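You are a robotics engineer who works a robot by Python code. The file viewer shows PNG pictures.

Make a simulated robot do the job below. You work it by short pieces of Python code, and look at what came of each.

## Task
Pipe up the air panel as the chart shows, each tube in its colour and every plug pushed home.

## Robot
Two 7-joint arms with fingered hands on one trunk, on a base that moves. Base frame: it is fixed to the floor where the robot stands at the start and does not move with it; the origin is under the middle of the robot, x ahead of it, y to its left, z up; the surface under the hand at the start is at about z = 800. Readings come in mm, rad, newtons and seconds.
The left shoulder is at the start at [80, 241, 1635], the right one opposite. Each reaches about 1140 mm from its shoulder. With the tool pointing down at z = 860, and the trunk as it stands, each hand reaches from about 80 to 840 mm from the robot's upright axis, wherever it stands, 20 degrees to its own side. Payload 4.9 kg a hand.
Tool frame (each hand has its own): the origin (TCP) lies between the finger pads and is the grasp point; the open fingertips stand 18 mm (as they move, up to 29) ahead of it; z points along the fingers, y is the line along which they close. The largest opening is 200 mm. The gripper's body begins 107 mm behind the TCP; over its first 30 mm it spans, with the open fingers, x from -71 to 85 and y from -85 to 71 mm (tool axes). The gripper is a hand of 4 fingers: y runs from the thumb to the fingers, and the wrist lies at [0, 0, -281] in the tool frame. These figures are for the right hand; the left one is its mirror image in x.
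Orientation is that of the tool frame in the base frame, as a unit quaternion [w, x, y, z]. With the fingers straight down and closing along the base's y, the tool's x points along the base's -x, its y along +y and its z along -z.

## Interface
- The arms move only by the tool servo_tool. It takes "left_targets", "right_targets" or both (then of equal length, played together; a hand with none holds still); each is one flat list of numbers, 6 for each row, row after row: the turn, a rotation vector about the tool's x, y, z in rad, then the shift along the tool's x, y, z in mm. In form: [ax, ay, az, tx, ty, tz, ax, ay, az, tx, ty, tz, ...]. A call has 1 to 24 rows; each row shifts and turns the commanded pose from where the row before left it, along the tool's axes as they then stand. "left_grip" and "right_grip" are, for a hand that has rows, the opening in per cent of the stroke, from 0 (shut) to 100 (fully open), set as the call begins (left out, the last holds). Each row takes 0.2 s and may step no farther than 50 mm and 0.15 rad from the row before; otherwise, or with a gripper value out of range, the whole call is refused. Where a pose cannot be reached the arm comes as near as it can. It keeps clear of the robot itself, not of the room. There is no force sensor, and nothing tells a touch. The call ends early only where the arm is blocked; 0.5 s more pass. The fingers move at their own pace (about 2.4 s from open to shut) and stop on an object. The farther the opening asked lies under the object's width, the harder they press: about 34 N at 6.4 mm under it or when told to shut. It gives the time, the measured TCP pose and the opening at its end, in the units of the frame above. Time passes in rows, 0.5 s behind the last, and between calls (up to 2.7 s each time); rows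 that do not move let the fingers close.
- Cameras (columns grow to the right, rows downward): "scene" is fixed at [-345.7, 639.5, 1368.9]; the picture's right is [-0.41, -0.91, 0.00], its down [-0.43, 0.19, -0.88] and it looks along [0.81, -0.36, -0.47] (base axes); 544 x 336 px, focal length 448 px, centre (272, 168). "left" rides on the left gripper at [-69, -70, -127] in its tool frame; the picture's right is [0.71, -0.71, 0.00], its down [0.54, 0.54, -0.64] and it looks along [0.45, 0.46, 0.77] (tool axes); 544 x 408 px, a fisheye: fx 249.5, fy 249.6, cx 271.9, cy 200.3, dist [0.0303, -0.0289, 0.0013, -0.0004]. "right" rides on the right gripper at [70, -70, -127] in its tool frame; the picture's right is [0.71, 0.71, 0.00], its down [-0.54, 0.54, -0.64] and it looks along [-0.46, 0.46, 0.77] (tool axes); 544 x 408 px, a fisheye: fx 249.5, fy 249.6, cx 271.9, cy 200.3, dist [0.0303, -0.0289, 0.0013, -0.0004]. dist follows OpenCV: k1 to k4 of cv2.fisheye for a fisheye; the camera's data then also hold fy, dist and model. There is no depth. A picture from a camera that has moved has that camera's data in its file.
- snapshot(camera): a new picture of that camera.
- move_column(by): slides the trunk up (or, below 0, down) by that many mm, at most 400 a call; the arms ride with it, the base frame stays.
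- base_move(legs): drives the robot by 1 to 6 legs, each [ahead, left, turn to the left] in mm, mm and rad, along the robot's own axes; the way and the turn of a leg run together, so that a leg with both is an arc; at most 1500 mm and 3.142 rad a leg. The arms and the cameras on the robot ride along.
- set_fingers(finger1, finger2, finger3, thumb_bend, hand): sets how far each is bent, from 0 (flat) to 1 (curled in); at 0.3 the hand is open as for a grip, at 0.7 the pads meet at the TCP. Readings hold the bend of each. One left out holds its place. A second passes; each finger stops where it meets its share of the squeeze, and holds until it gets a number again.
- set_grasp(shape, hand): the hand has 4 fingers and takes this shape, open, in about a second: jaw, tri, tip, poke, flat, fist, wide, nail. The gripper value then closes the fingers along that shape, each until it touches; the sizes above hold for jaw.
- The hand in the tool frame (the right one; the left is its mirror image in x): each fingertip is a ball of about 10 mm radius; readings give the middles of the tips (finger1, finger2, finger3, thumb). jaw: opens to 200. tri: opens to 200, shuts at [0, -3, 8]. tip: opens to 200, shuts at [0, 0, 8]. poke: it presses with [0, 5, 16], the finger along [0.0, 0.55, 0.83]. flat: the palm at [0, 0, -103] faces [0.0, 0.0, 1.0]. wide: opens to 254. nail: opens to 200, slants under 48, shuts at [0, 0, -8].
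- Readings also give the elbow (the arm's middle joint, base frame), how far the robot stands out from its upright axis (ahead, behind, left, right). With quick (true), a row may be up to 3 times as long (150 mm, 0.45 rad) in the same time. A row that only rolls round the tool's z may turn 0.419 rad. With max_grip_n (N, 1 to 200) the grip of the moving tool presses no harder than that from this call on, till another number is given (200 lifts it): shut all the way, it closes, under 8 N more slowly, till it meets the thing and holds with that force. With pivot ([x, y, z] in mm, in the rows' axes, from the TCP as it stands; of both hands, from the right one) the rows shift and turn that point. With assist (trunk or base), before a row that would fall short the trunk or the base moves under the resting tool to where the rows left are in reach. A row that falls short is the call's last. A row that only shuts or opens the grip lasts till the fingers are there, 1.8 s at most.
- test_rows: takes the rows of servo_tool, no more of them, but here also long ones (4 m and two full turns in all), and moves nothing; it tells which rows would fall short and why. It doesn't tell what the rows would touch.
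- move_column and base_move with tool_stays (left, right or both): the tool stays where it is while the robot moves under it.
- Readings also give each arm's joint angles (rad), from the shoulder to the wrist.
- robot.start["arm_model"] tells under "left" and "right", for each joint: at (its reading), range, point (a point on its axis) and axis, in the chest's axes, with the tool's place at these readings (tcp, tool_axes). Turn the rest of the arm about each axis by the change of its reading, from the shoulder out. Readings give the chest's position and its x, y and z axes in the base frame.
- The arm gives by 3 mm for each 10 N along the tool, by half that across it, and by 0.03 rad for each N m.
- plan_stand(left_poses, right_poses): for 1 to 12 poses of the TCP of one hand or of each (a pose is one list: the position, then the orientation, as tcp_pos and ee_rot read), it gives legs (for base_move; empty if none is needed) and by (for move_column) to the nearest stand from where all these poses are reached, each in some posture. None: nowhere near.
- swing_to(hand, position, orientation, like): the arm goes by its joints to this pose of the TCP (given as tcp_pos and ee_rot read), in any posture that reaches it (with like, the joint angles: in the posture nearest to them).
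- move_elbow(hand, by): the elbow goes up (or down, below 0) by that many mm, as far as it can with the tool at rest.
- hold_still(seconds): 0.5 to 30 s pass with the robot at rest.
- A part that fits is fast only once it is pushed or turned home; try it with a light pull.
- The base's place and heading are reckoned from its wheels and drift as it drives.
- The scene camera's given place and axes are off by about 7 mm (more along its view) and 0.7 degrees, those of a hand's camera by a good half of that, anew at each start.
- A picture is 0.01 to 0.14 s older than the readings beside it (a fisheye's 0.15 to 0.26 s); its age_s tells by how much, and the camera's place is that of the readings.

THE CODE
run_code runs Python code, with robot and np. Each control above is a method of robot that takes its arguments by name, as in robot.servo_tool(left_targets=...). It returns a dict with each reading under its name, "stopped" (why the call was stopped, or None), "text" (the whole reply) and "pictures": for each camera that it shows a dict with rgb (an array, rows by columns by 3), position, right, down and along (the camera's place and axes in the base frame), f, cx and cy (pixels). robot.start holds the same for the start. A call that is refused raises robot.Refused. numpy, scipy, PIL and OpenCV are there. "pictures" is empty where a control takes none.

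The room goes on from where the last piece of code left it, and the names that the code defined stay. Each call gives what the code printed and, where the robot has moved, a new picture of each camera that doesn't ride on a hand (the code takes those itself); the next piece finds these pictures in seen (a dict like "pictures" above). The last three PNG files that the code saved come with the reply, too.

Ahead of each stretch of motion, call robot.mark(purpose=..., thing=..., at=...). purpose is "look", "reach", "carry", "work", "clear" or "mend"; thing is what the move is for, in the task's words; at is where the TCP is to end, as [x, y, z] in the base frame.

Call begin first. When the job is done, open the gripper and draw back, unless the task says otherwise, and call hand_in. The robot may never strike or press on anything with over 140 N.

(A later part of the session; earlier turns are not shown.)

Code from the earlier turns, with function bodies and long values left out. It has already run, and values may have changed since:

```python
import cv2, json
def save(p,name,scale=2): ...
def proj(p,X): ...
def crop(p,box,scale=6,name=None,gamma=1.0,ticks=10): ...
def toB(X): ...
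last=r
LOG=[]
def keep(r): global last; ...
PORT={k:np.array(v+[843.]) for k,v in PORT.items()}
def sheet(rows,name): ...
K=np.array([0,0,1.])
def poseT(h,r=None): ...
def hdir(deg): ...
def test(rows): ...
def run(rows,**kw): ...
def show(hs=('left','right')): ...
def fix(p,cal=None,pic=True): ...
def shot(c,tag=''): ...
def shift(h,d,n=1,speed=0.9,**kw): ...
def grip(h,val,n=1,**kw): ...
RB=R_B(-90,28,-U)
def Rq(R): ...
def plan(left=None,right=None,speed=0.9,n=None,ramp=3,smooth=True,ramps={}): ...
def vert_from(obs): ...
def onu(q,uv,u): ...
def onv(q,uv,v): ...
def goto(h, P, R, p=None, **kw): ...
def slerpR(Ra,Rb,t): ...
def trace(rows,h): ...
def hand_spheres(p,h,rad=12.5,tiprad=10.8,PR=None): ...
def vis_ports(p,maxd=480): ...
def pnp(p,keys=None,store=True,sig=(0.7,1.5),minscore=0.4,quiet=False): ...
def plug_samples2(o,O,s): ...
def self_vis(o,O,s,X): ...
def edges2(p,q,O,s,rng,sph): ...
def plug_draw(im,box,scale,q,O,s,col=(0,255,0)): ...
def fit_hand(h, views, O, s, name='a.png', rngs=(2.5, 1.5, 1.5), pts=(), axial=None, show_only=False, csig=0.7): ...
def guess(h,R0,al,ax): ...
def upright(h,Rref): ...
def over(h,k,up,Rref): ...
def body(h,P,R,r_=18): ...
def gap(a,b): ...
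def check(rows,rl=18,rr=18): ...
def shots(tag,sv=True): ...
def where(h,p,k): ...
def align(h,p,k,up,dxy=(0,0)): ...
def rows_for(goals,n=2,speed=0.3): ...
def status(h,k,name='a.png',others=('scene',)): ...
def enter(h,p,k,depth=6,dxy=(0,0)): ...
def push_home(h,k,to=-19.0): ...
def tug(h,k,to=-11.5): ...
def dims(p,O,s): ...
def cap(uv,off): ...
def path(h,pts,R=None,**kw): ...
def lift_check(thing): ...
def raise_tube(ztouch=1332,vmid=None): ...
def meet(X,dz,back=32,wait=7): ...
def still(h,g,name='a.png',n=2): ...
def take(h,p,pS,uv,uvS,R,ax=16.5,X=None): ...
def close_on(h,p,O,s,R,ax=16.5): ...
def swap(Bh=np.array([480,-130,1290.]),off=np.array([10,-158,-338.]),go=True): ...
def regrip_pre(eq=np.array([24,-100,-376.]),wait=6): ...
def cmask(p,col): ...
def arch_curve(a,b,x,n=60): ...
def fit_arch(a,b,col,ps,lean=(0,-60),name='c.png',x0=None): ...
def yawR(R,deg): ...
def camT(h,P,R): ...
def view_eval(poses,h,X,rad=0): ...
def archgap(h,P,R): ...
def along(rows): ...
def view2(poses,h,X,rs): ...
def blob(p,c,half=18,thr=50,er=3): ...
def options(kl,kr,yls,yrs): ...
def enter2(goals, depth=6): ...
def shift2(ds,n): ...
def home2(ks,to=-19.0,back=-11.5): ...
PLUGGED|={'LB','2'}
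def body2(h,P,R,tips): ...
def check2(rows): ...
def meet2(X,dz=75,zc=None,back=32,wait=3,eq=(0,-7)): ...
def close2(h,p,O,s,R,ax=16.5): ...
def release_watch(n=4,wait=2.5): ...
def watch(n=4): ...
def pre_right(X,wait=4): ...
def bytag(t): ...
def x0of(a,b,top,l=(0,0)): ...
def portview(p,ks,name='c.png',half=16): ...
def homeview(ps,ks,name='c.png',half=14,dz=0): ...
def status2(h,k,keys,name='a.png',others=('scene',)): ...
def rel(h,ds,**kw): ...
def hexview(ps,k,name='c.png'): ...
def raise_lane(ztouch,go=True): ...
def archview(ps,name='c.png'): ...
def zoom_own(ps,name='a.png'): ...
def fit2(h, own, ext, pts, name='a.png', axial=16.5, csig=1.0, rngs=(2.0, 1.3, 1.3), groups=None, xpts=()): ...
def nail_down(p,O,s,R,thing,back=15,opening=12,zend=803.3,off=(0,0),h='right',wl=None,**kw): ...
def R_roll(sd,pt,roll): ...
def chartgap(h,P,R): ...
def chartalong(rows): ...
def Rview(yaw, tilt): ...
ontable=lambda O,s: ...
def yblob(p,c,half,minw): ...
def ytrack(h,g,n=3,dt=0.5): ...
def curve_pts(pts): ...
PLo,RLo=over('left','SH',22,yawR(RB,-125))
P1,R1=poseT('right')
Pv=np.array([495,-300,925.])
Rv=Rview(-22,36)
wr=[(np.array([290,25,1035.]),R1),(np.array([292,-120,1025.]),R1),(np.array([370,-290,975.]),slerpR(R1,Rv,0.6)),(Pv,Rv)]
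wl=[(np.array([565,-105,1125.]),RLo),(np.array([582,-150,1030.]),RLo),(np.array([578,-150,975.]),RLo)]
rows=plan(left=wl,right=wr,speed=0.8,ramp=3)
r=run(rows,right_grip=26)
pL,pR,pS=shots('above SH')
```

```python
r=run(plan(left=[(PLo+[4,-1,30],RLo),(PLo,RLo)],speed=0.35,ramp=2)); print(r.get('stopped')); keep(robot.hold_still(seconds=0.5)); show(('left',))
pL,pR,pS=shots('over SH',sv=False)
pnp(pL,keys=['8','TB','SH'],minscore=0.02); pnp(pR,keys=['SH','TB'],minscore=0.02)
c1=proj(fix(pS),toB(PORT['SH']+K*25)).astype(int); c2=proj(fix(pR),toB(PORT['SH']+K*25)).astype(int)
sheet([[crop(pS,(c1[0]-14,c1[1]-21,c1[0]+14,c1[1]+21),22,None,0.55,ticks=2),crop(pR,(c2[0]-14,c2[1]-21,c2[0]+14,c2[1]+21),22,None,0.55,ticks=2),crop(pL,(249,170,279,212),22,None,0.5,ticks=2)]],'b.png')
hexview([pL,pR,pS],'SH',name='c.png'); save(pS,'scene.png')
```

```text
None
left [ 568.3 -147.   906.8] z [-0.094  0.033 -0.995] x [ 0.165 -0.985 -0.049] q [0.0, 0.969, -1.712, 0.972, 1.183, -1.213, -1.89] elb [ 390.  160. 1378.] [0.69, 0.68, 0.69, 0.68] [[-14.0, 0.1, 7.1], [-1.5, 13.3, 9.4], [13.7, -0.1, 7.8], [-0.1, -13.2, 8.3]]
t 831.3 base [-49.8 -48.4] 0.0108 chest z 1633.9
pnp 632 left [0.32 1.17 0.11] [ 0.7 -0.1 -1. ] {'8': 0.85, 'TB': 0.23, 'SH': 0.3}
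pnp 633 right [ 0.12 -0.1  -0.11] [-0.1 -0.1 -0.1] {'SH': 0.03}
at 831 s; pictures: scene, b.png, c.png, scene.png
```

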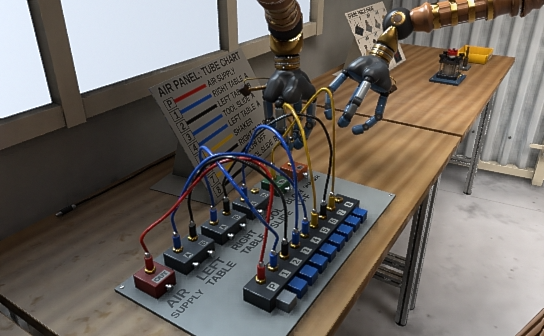

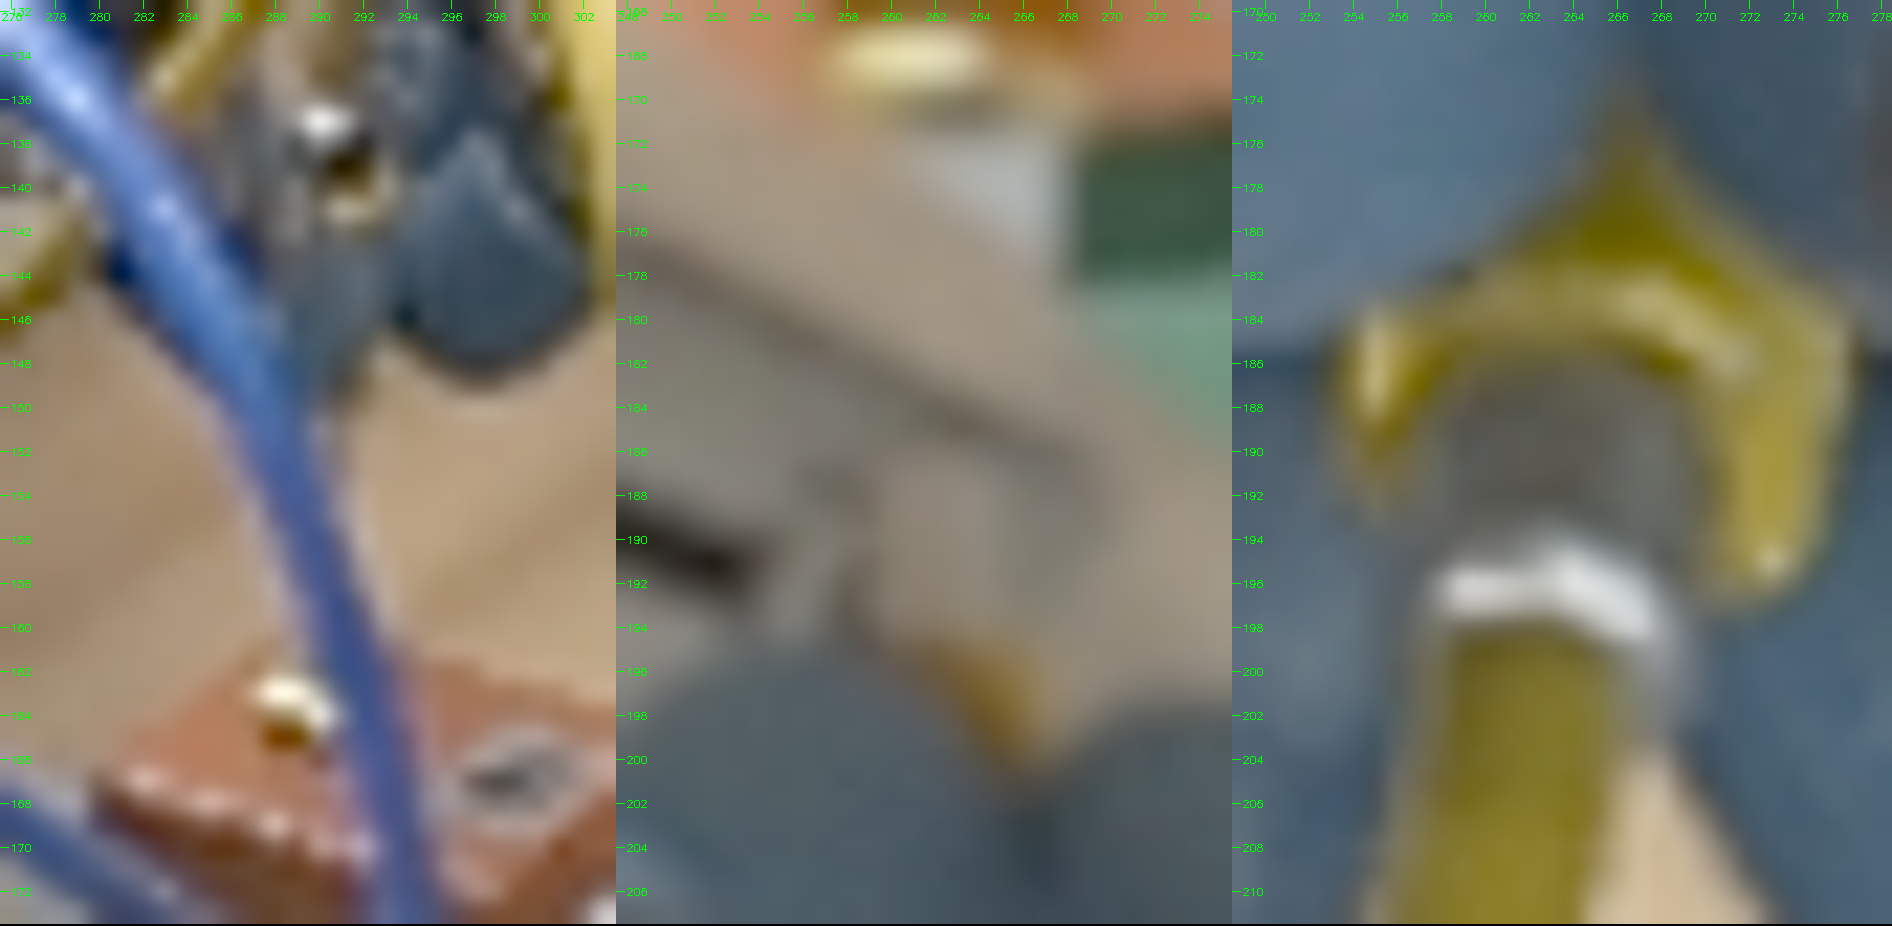

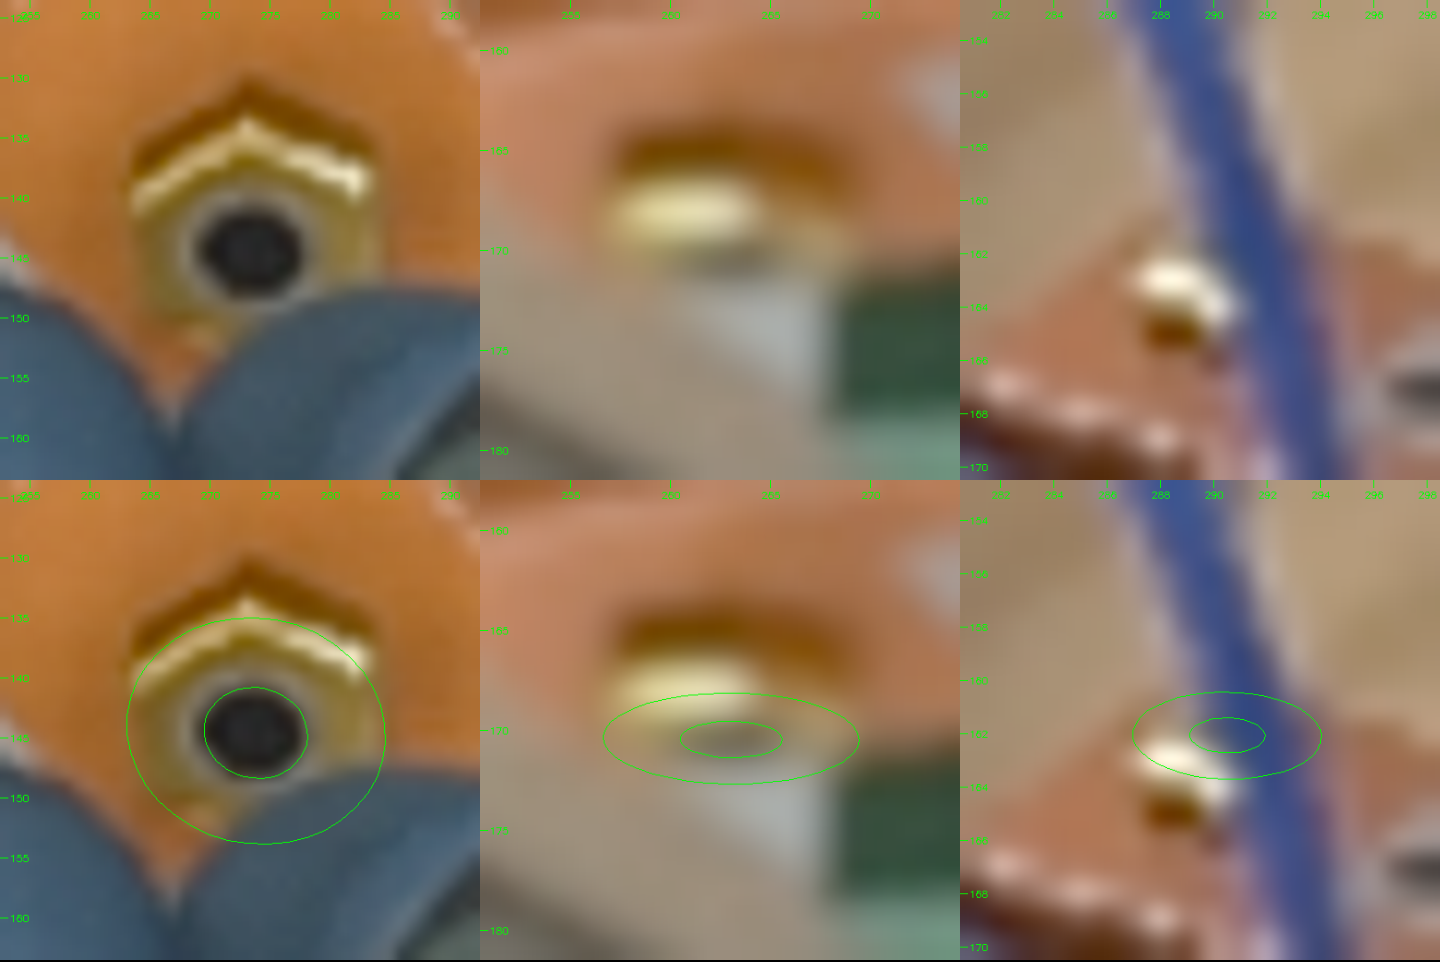

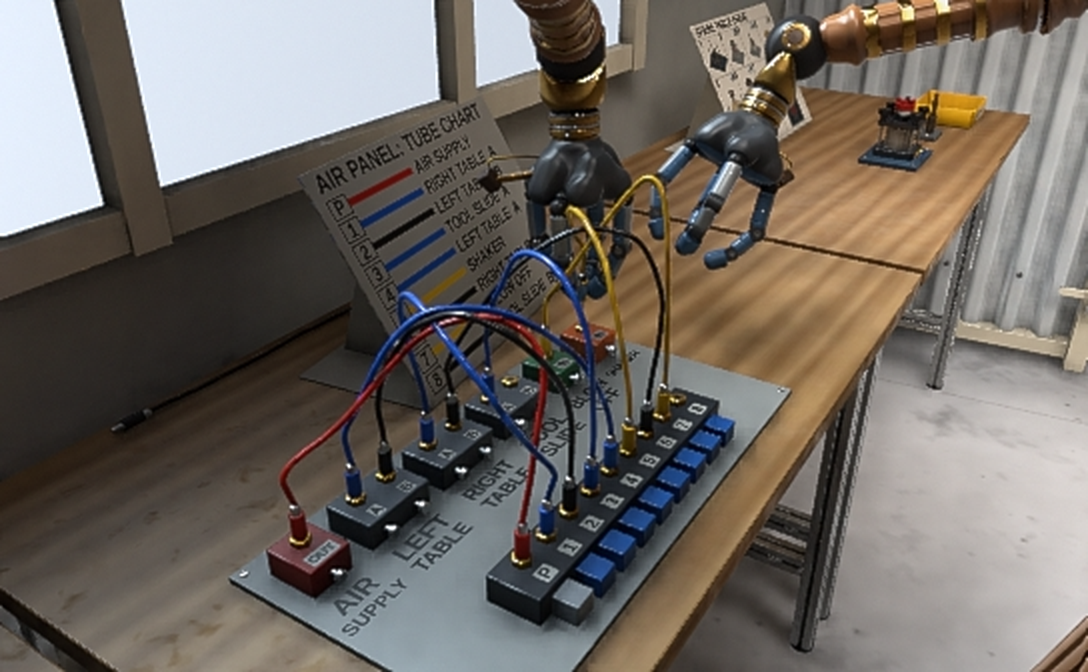

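```python
def pic(tag,cam): return [p for p in LOG if p['cam']==cam and p['tag']==tag][-1]
pLa,pRa=pic('above SH','left'),pic('above SH','right'); pnp(pLa,keys=['TB','SH'],minscore=0.02); pnp(pRa,keys=['SH'],minscore=0.02)
fit2('left',pL,[(pic('off 5','scene'),pic('off 5','left')),(pRa,pLa),(pR,pL)],[(-26,(263.9,190.5),.4),(-34,(262.2,199.3),.5)],groups=[(1,4),(1,4),()],name='a.png',xpts=[(2,12,(261.8,187.3),0.4)])
where('left',pL,'SH')
```

```text
pnp 629 left [0.49 1.03 0.36] [0.8 0.3 0.2] {'TB': 0.17, 'SH': 0.1}
pnp 630 right [ 1.2  -0.83 -0.51] [-0.4 -0.4 -0.7] {'SH': 0.19}
left O [ 1.7  -1.73 24.82] s [ 0.087 -0.121  0.989] tilt 8.6 tip [ 2.83 -3.3  37.67] sd tip uvz [0.38 0.69 0.37] max 0.72 axial 16.9 off [-0.4 -0.3  0. ] n [17, 16, 0] res [[0.2, 0.2], [-0.3, -0.3]]
left SH tip-port [ 1.68 -0.09 22.98] lean deg (u,v) [ 2.3 -1.7]
at 831 s; pictures: a.png
```

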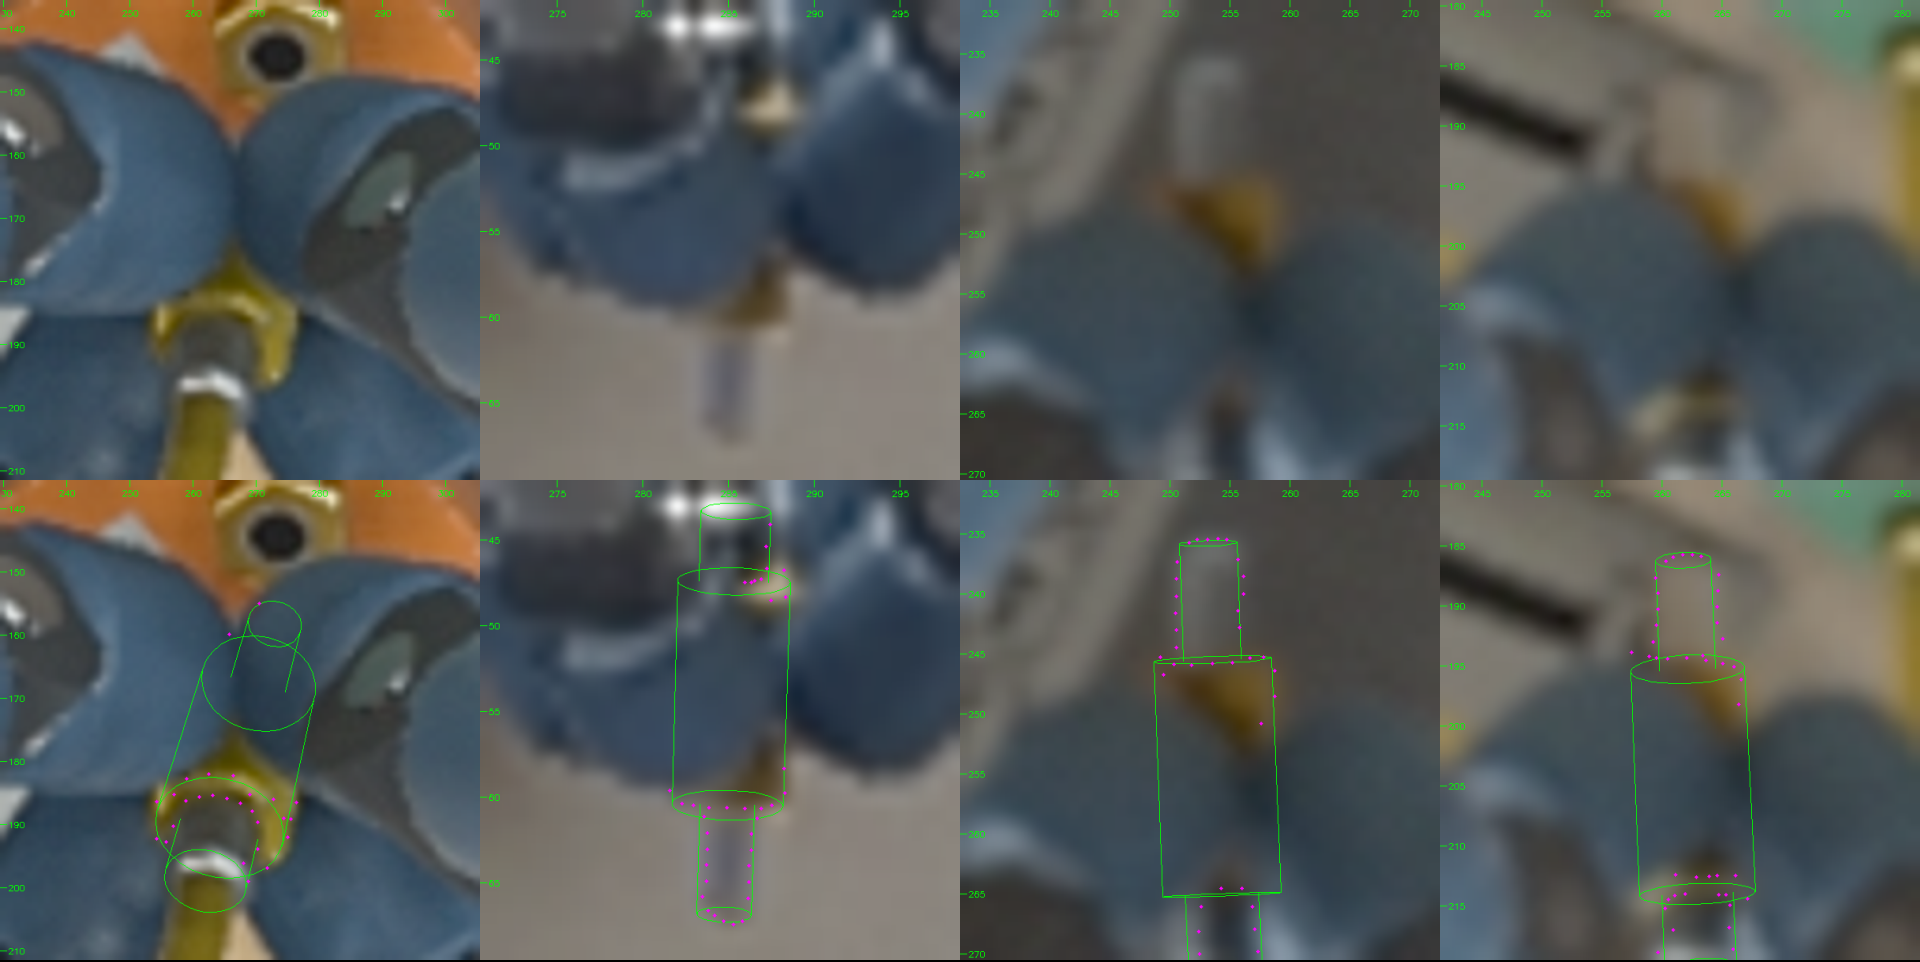

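```python
import inspect
r=enter2({'left':(pL,'SH')},depth=7)
status2('left','SH',['8','TB'],others=('right','scene'))
```

```text
left SH tip-port [-0.57 -2.16 -8.13] lean deg (u,v) [-0.2  0.1]
pnp 635 left [0.73 1.   1.07] [0.8 0.1 0.9] {'8': 0.25, 'TB': 0.28}
left SH tip-port [ 0.18 -1.13 -7.06] lean deg (u,v) [-0.2  0.2]
[[-14.0, 0.1, 7.1], [-1.5, 13.3, 9.4], [12.4, 1.0, 7.5], [-0.1, -13.2, 8.3]] 8.8
at 833 s; pictures: scene, a.png
```

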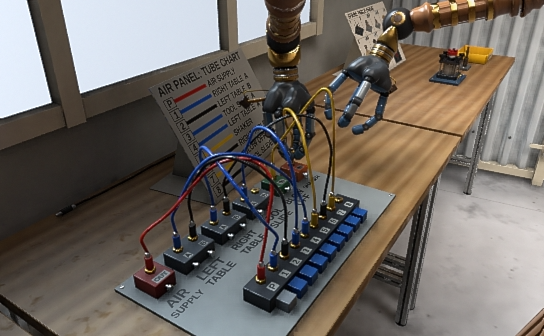

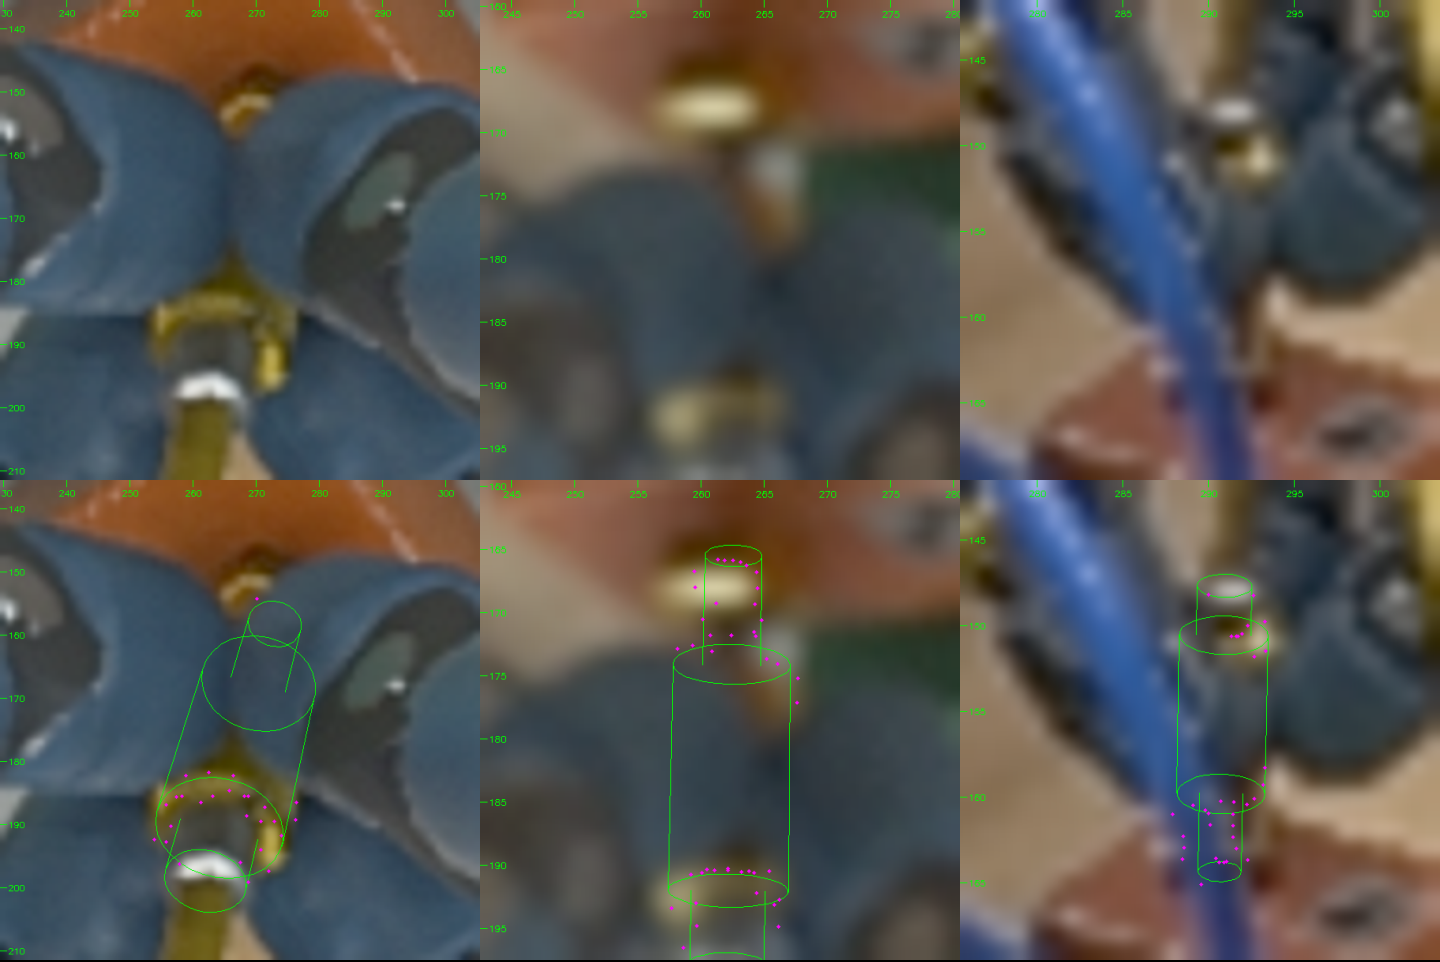

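```python
robot.mark(purpose="work",thing="push yellow plug home in SHAKER",at=toB(poseT('left')[0]-13*K).round().tolist())
r=shift('left',[0,0,-13],n=3,max_grip_n=32,left_grip=0)
status2('left','SH',['8','TB'],others=('right','scene'))
```

```text
left SH tip-port [  1.12  -2.97 -15.74] lean deg (u,v) [-0.2  0.1]
pnp 638 left [-0.31  1.58  2.53] [ 1.8 -0.   2. ] {'8': 0.41, 'TB': 0.46}
left SH tip-port [  0.84  -1.34 -13.22] lean deg (u,v) [-0.2  0.1]
[[-14.0, 0.1, 7.1], [-0.9, 14.1, 7.8], [12.2, 0.5, 6.7], [1.1, -11.9, 6.8]] 9.0
at 834 s; pictures: scene, a.png
```

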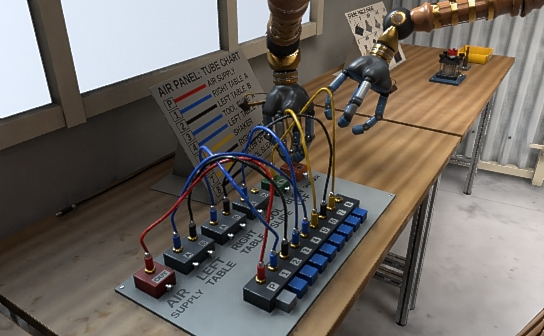

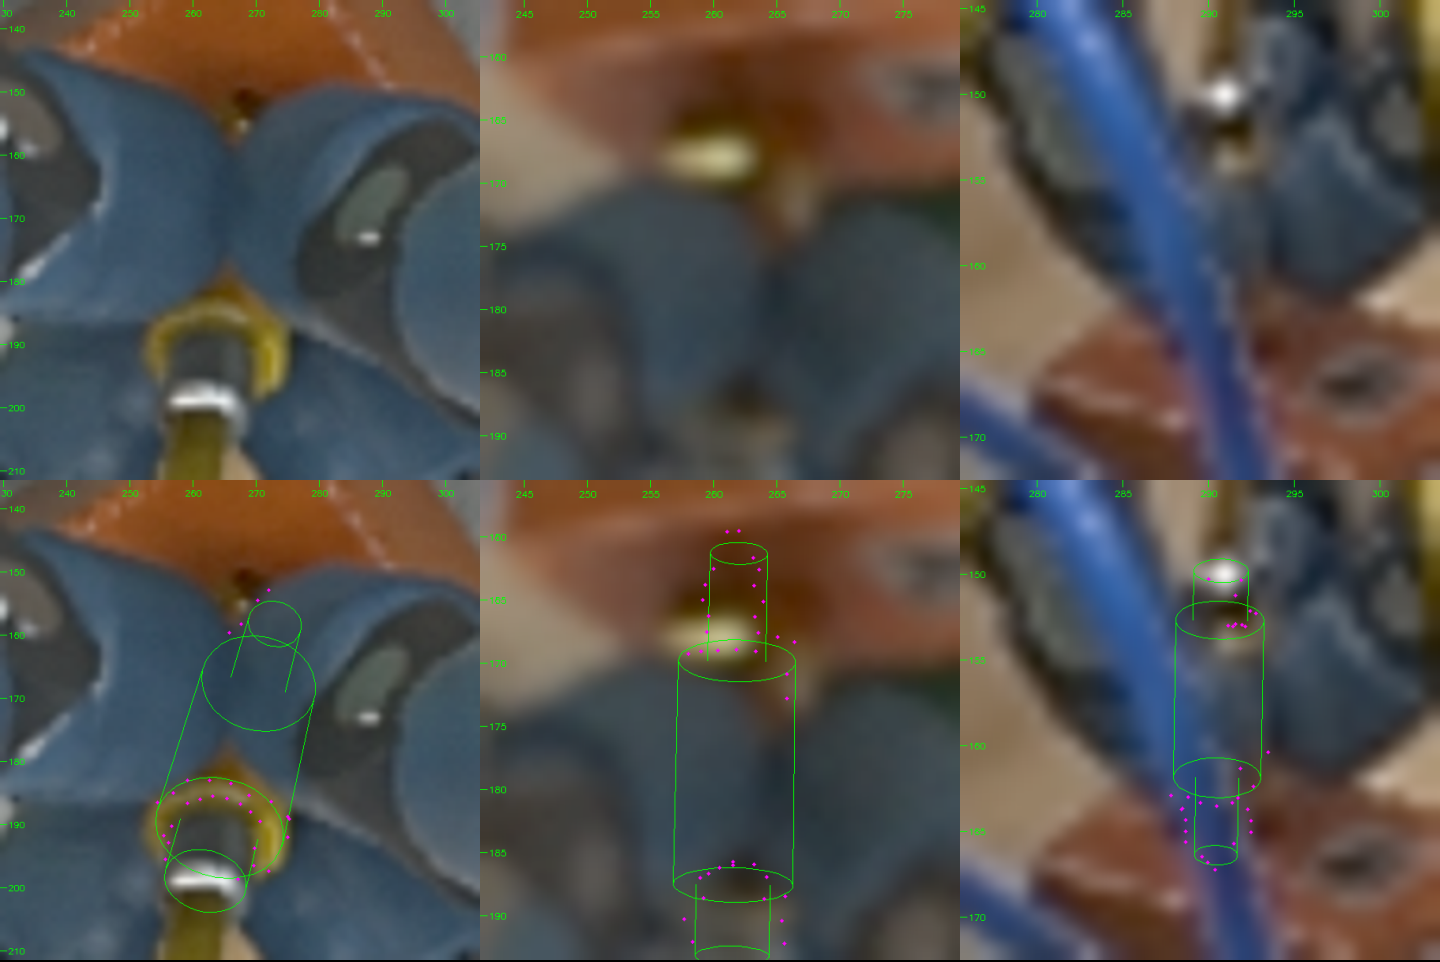

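```python
robot.mark(purpose="work",thing="light pull on yellow plug in SHAKER",at=toB(poseT('left')[0]+10*K).round().tolist())
r=shift('left',[0,0,10.5],n=2)
status2('left','SH',['8','TB'],others=('right','scene'))
```

```text
left SH tip-port [ -0.47  -2.62 -14.75] lean deg (u,v) [-0.1  0. ]
pnp 641 left [1.05 1.47 0.55] [ 0.4  0.2 -0. ] {'8': 0.07, 'TB': 0.15}
left SH tip-port [  0.58  -1.14 -14.2 ] lean deg (u,v) [-0.1  0.1]
[[-14.0, 0.1, 7.1], [-0.9, 14.1, 7.8], [12.7, 1.3, 7.1], [1.1, -11.9, 6.8]] 8.9
at 835 s; pictures: scene, a.png
```

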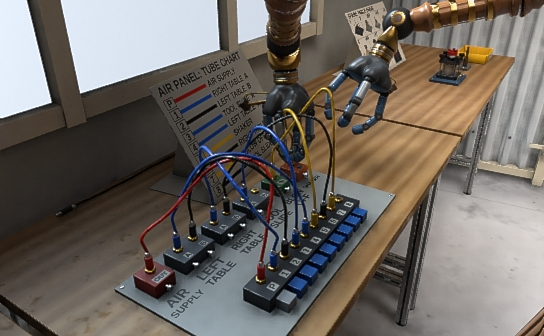

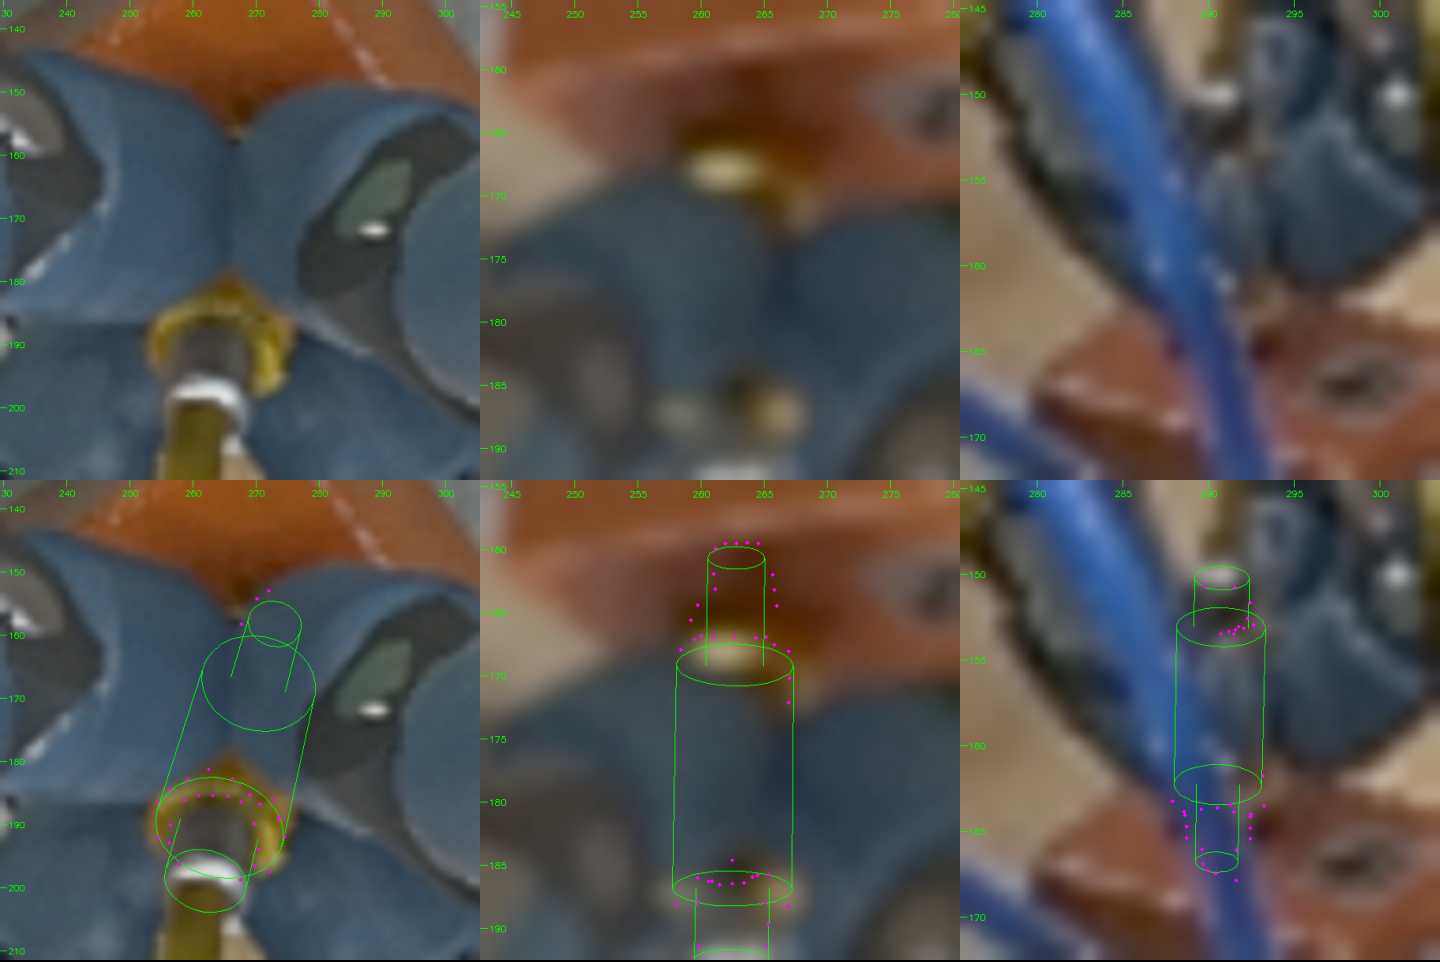

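```python
PLUGGED.add('SH')
a=shot('left','SH home'); b=shot('right','SH home')
sheet([[cv2.resize(a['rgb'],None,fx=1.6,fy=1.6,interpolation=cv2.INTER_CUBIC),cv2.resize(b['rgb'],None,fx=1.6,fy=1.6,interpolation=cv2.INTER_CUBIC)]],'a.png')
```

```text
at 835 s; pictures: a.png
```

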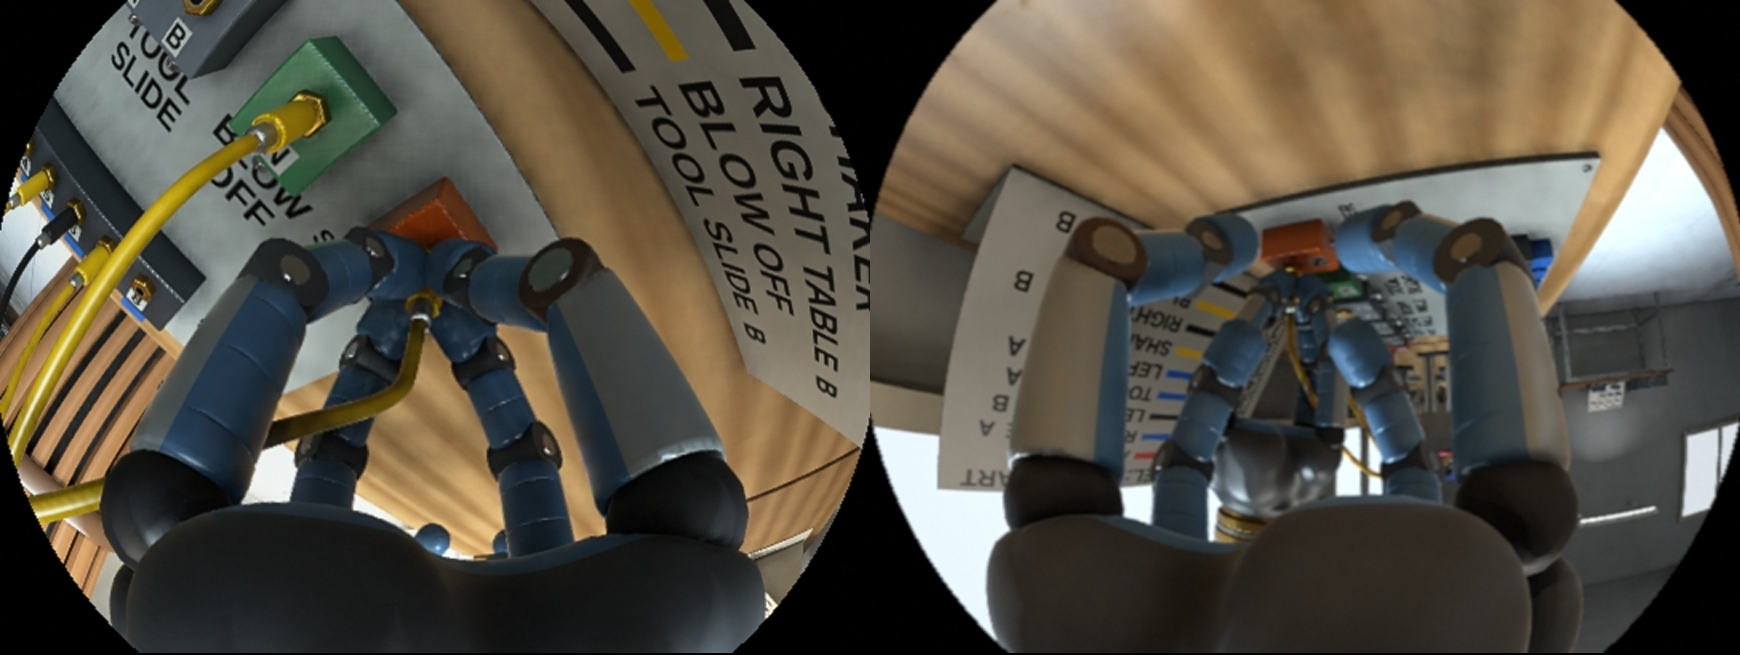

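```python
P,R=poseT('left'); print(P,np.round(R,2))
d=hdir(-40)
wp=[(P+K*30+d*2,R),(P+K*90+d*22,R),(P+K*150+d*55,R),(P+K*230+d*70,R)]
rows=plan(left=wp,speed=0.7)
check(rows); along(rows); chartalong(rows); test(rows)
print(last.keys())
```

```text
[ 567.21758523 -150.77908013  868.9       ] [[ 0.16 -0.98 -0.13]
 [-0.98 -0.17  0.07]
 [-0.09  0.12 -0.99]]
dist [173, 164, 171, 201, 233] gap [73, 79, 93, 112, 133]
left arch gap [33, 45, 83, 130, 157]
left chart gap [95, 113, 125, 139, 157]
10 rows; every row is in reach
left fingertips at the last pose, as now bent (base frame): [[617.0, 181.0, 1097.0], [616.0, 162.0, 1097.0], [635.0, 160.0, 1095.0], [636.0, 178.0, 1095.0]]
dict_keys(['stopped', 'text', 'time', 'left_tcp_pos', 'left_ee_rot', 'left_gripper_width', 'left_shape', 'left_bend', 'left_fingertips', 'left_joint angles', 'left_elbow', 'right_tcp_pos', 'right_ee_rot', 'right_gripper_width', 'right_shape', 'right_bend', 'right_fingertips', 'right_joint angles', 'right_elbow', "left joints allow a turn about the tool's z of", 'trunk travel left (down, up)', 'robot x, y, heading', 'stands out', 'chest position', 'chest axes', 'pictures'])
at 835 s; pictures: scene
```

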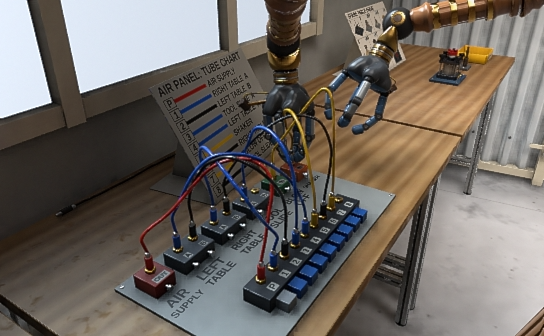

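```python
robot.mark(purpose="clear",thing="yellow tube 5 to SHAKER",at=toB(wp[-1][0]).round().tolist())
grip('left',21)
rows=plan(left=wp,speed=0.7)
r=run(rows); print(r['stopped'])
pL,pR,pS=shots('left SH')
print(poseT('left')[0],poseT('right')[0])
```

```text
None
[ 623.20669993 -195.22217899 1099.4       ] [ 493.98158094 -300.35413713  924.3       ]
at 839 s; pictures: scene, left.png, right.png, scene.png
```

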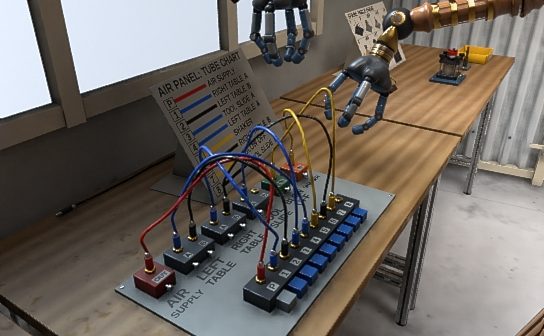

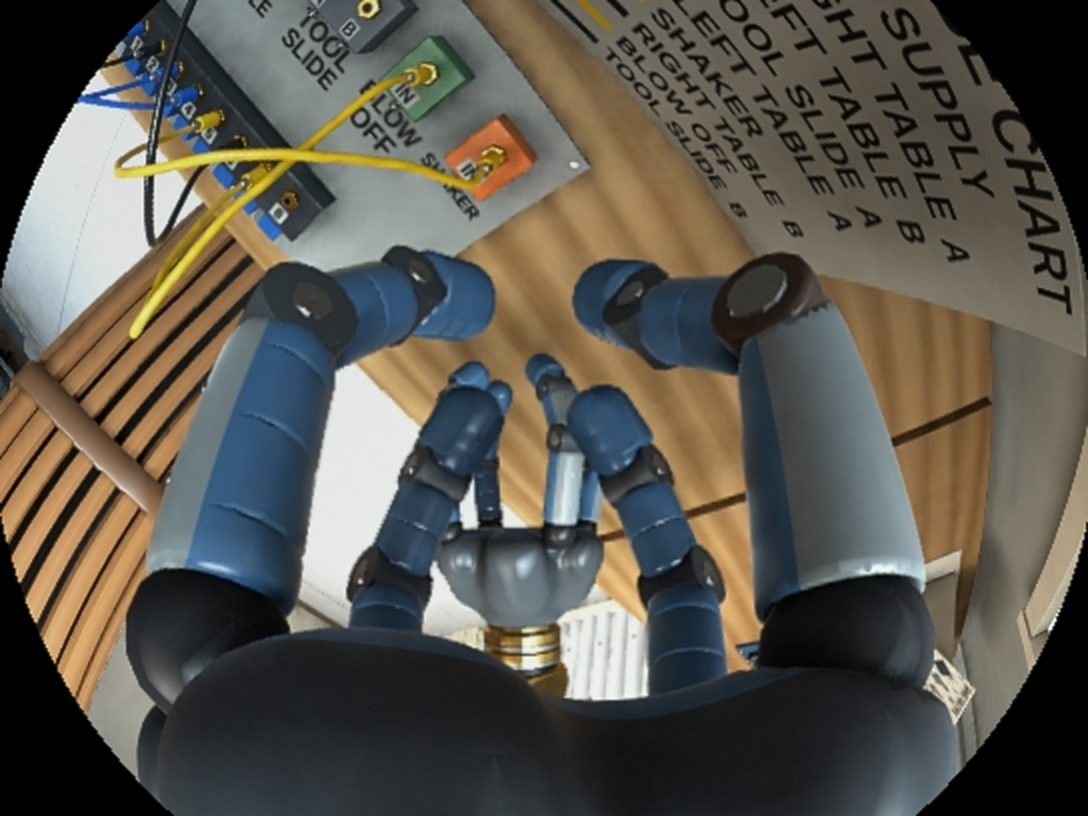

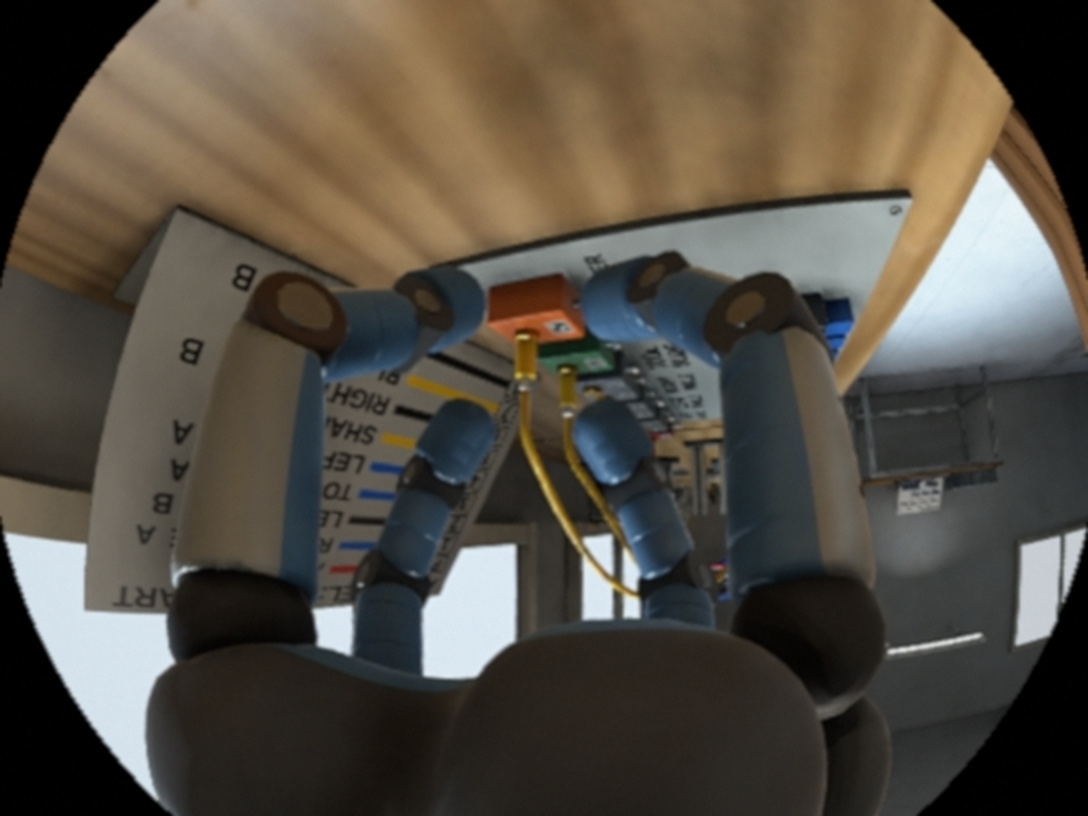

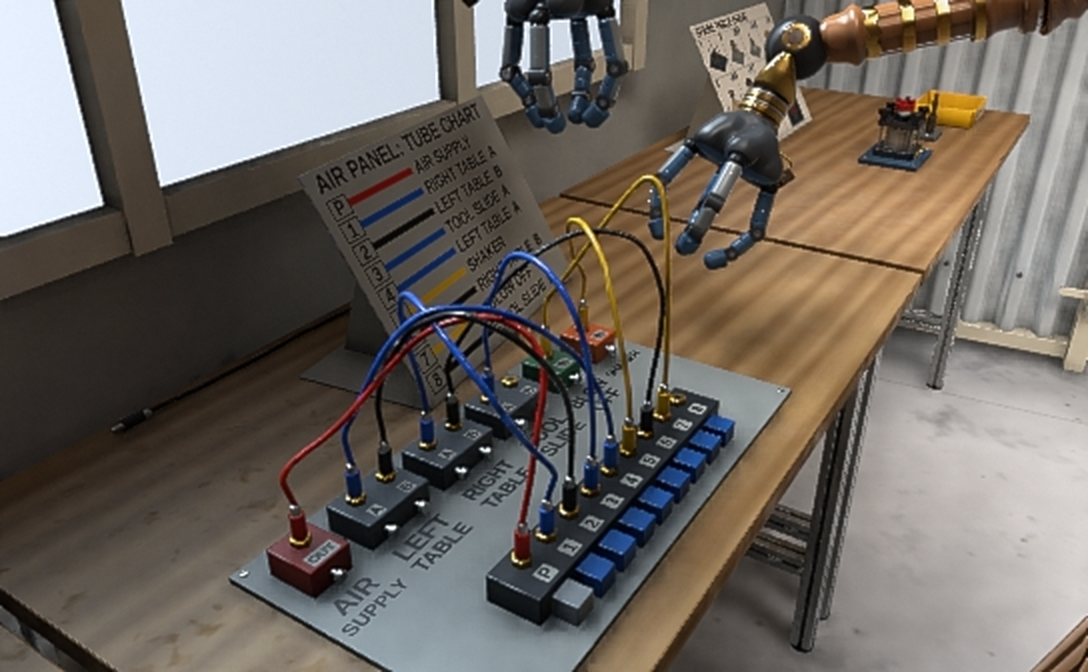

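```python
pnp(pL,keys=['8','TB'],store=True,minscore=0.15)
homeview([pR],['SH','BO'],name='a.png')
homeview([pS],['5','6','7','4'],name='b.png')
fit_arch('5','SH','yellow' if 'yellow' in inspect.getsource(cmask) else 'y',[pL,pS,pR],lean=(0,0),name='c.png')
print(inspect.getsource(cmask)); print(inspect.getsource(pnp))
```

```text
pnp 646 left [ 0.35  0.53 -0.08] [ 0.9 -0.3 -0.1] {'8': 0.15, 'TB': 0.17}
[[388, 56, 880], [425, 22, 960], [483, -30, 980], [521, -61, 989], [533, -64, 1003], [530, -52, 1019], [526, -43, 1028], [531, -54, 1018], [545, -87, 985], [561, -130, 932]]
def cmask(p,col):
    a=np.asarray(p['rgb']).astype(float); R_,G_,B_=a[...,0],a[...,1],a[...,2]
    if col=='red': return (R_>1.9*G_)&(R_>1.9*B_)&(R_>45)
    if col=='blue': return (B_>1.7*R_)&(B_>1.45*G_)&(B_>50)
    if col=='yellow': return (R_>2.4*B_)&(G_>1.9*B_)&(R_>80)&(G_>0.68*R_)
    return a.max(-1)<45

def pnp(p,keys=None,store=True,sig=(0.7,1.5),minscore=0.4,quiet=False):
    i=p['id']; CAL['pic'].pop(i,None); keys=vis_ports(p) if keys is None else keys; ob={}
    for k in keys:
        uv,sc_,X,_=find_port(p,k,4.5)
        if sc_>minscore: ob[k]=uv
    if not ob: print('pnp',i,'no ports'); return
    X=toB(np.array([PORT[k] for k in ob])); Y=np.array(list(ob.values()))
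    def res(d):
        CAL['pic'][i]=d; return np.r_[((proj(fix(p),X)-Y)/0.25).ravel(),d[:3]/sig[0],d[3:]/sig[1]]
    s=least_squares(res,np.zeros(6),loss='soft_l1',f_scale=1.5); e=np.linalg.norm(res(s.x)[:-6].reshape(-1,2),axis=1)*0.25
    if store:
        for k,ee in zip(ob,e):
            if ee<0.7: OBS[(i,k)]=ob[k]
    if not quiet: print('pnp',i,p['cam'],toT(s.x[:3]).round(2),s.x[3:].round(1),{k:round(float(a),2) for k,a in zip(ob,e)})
at 839 s; pictures: a.png, b.png, c.png
```

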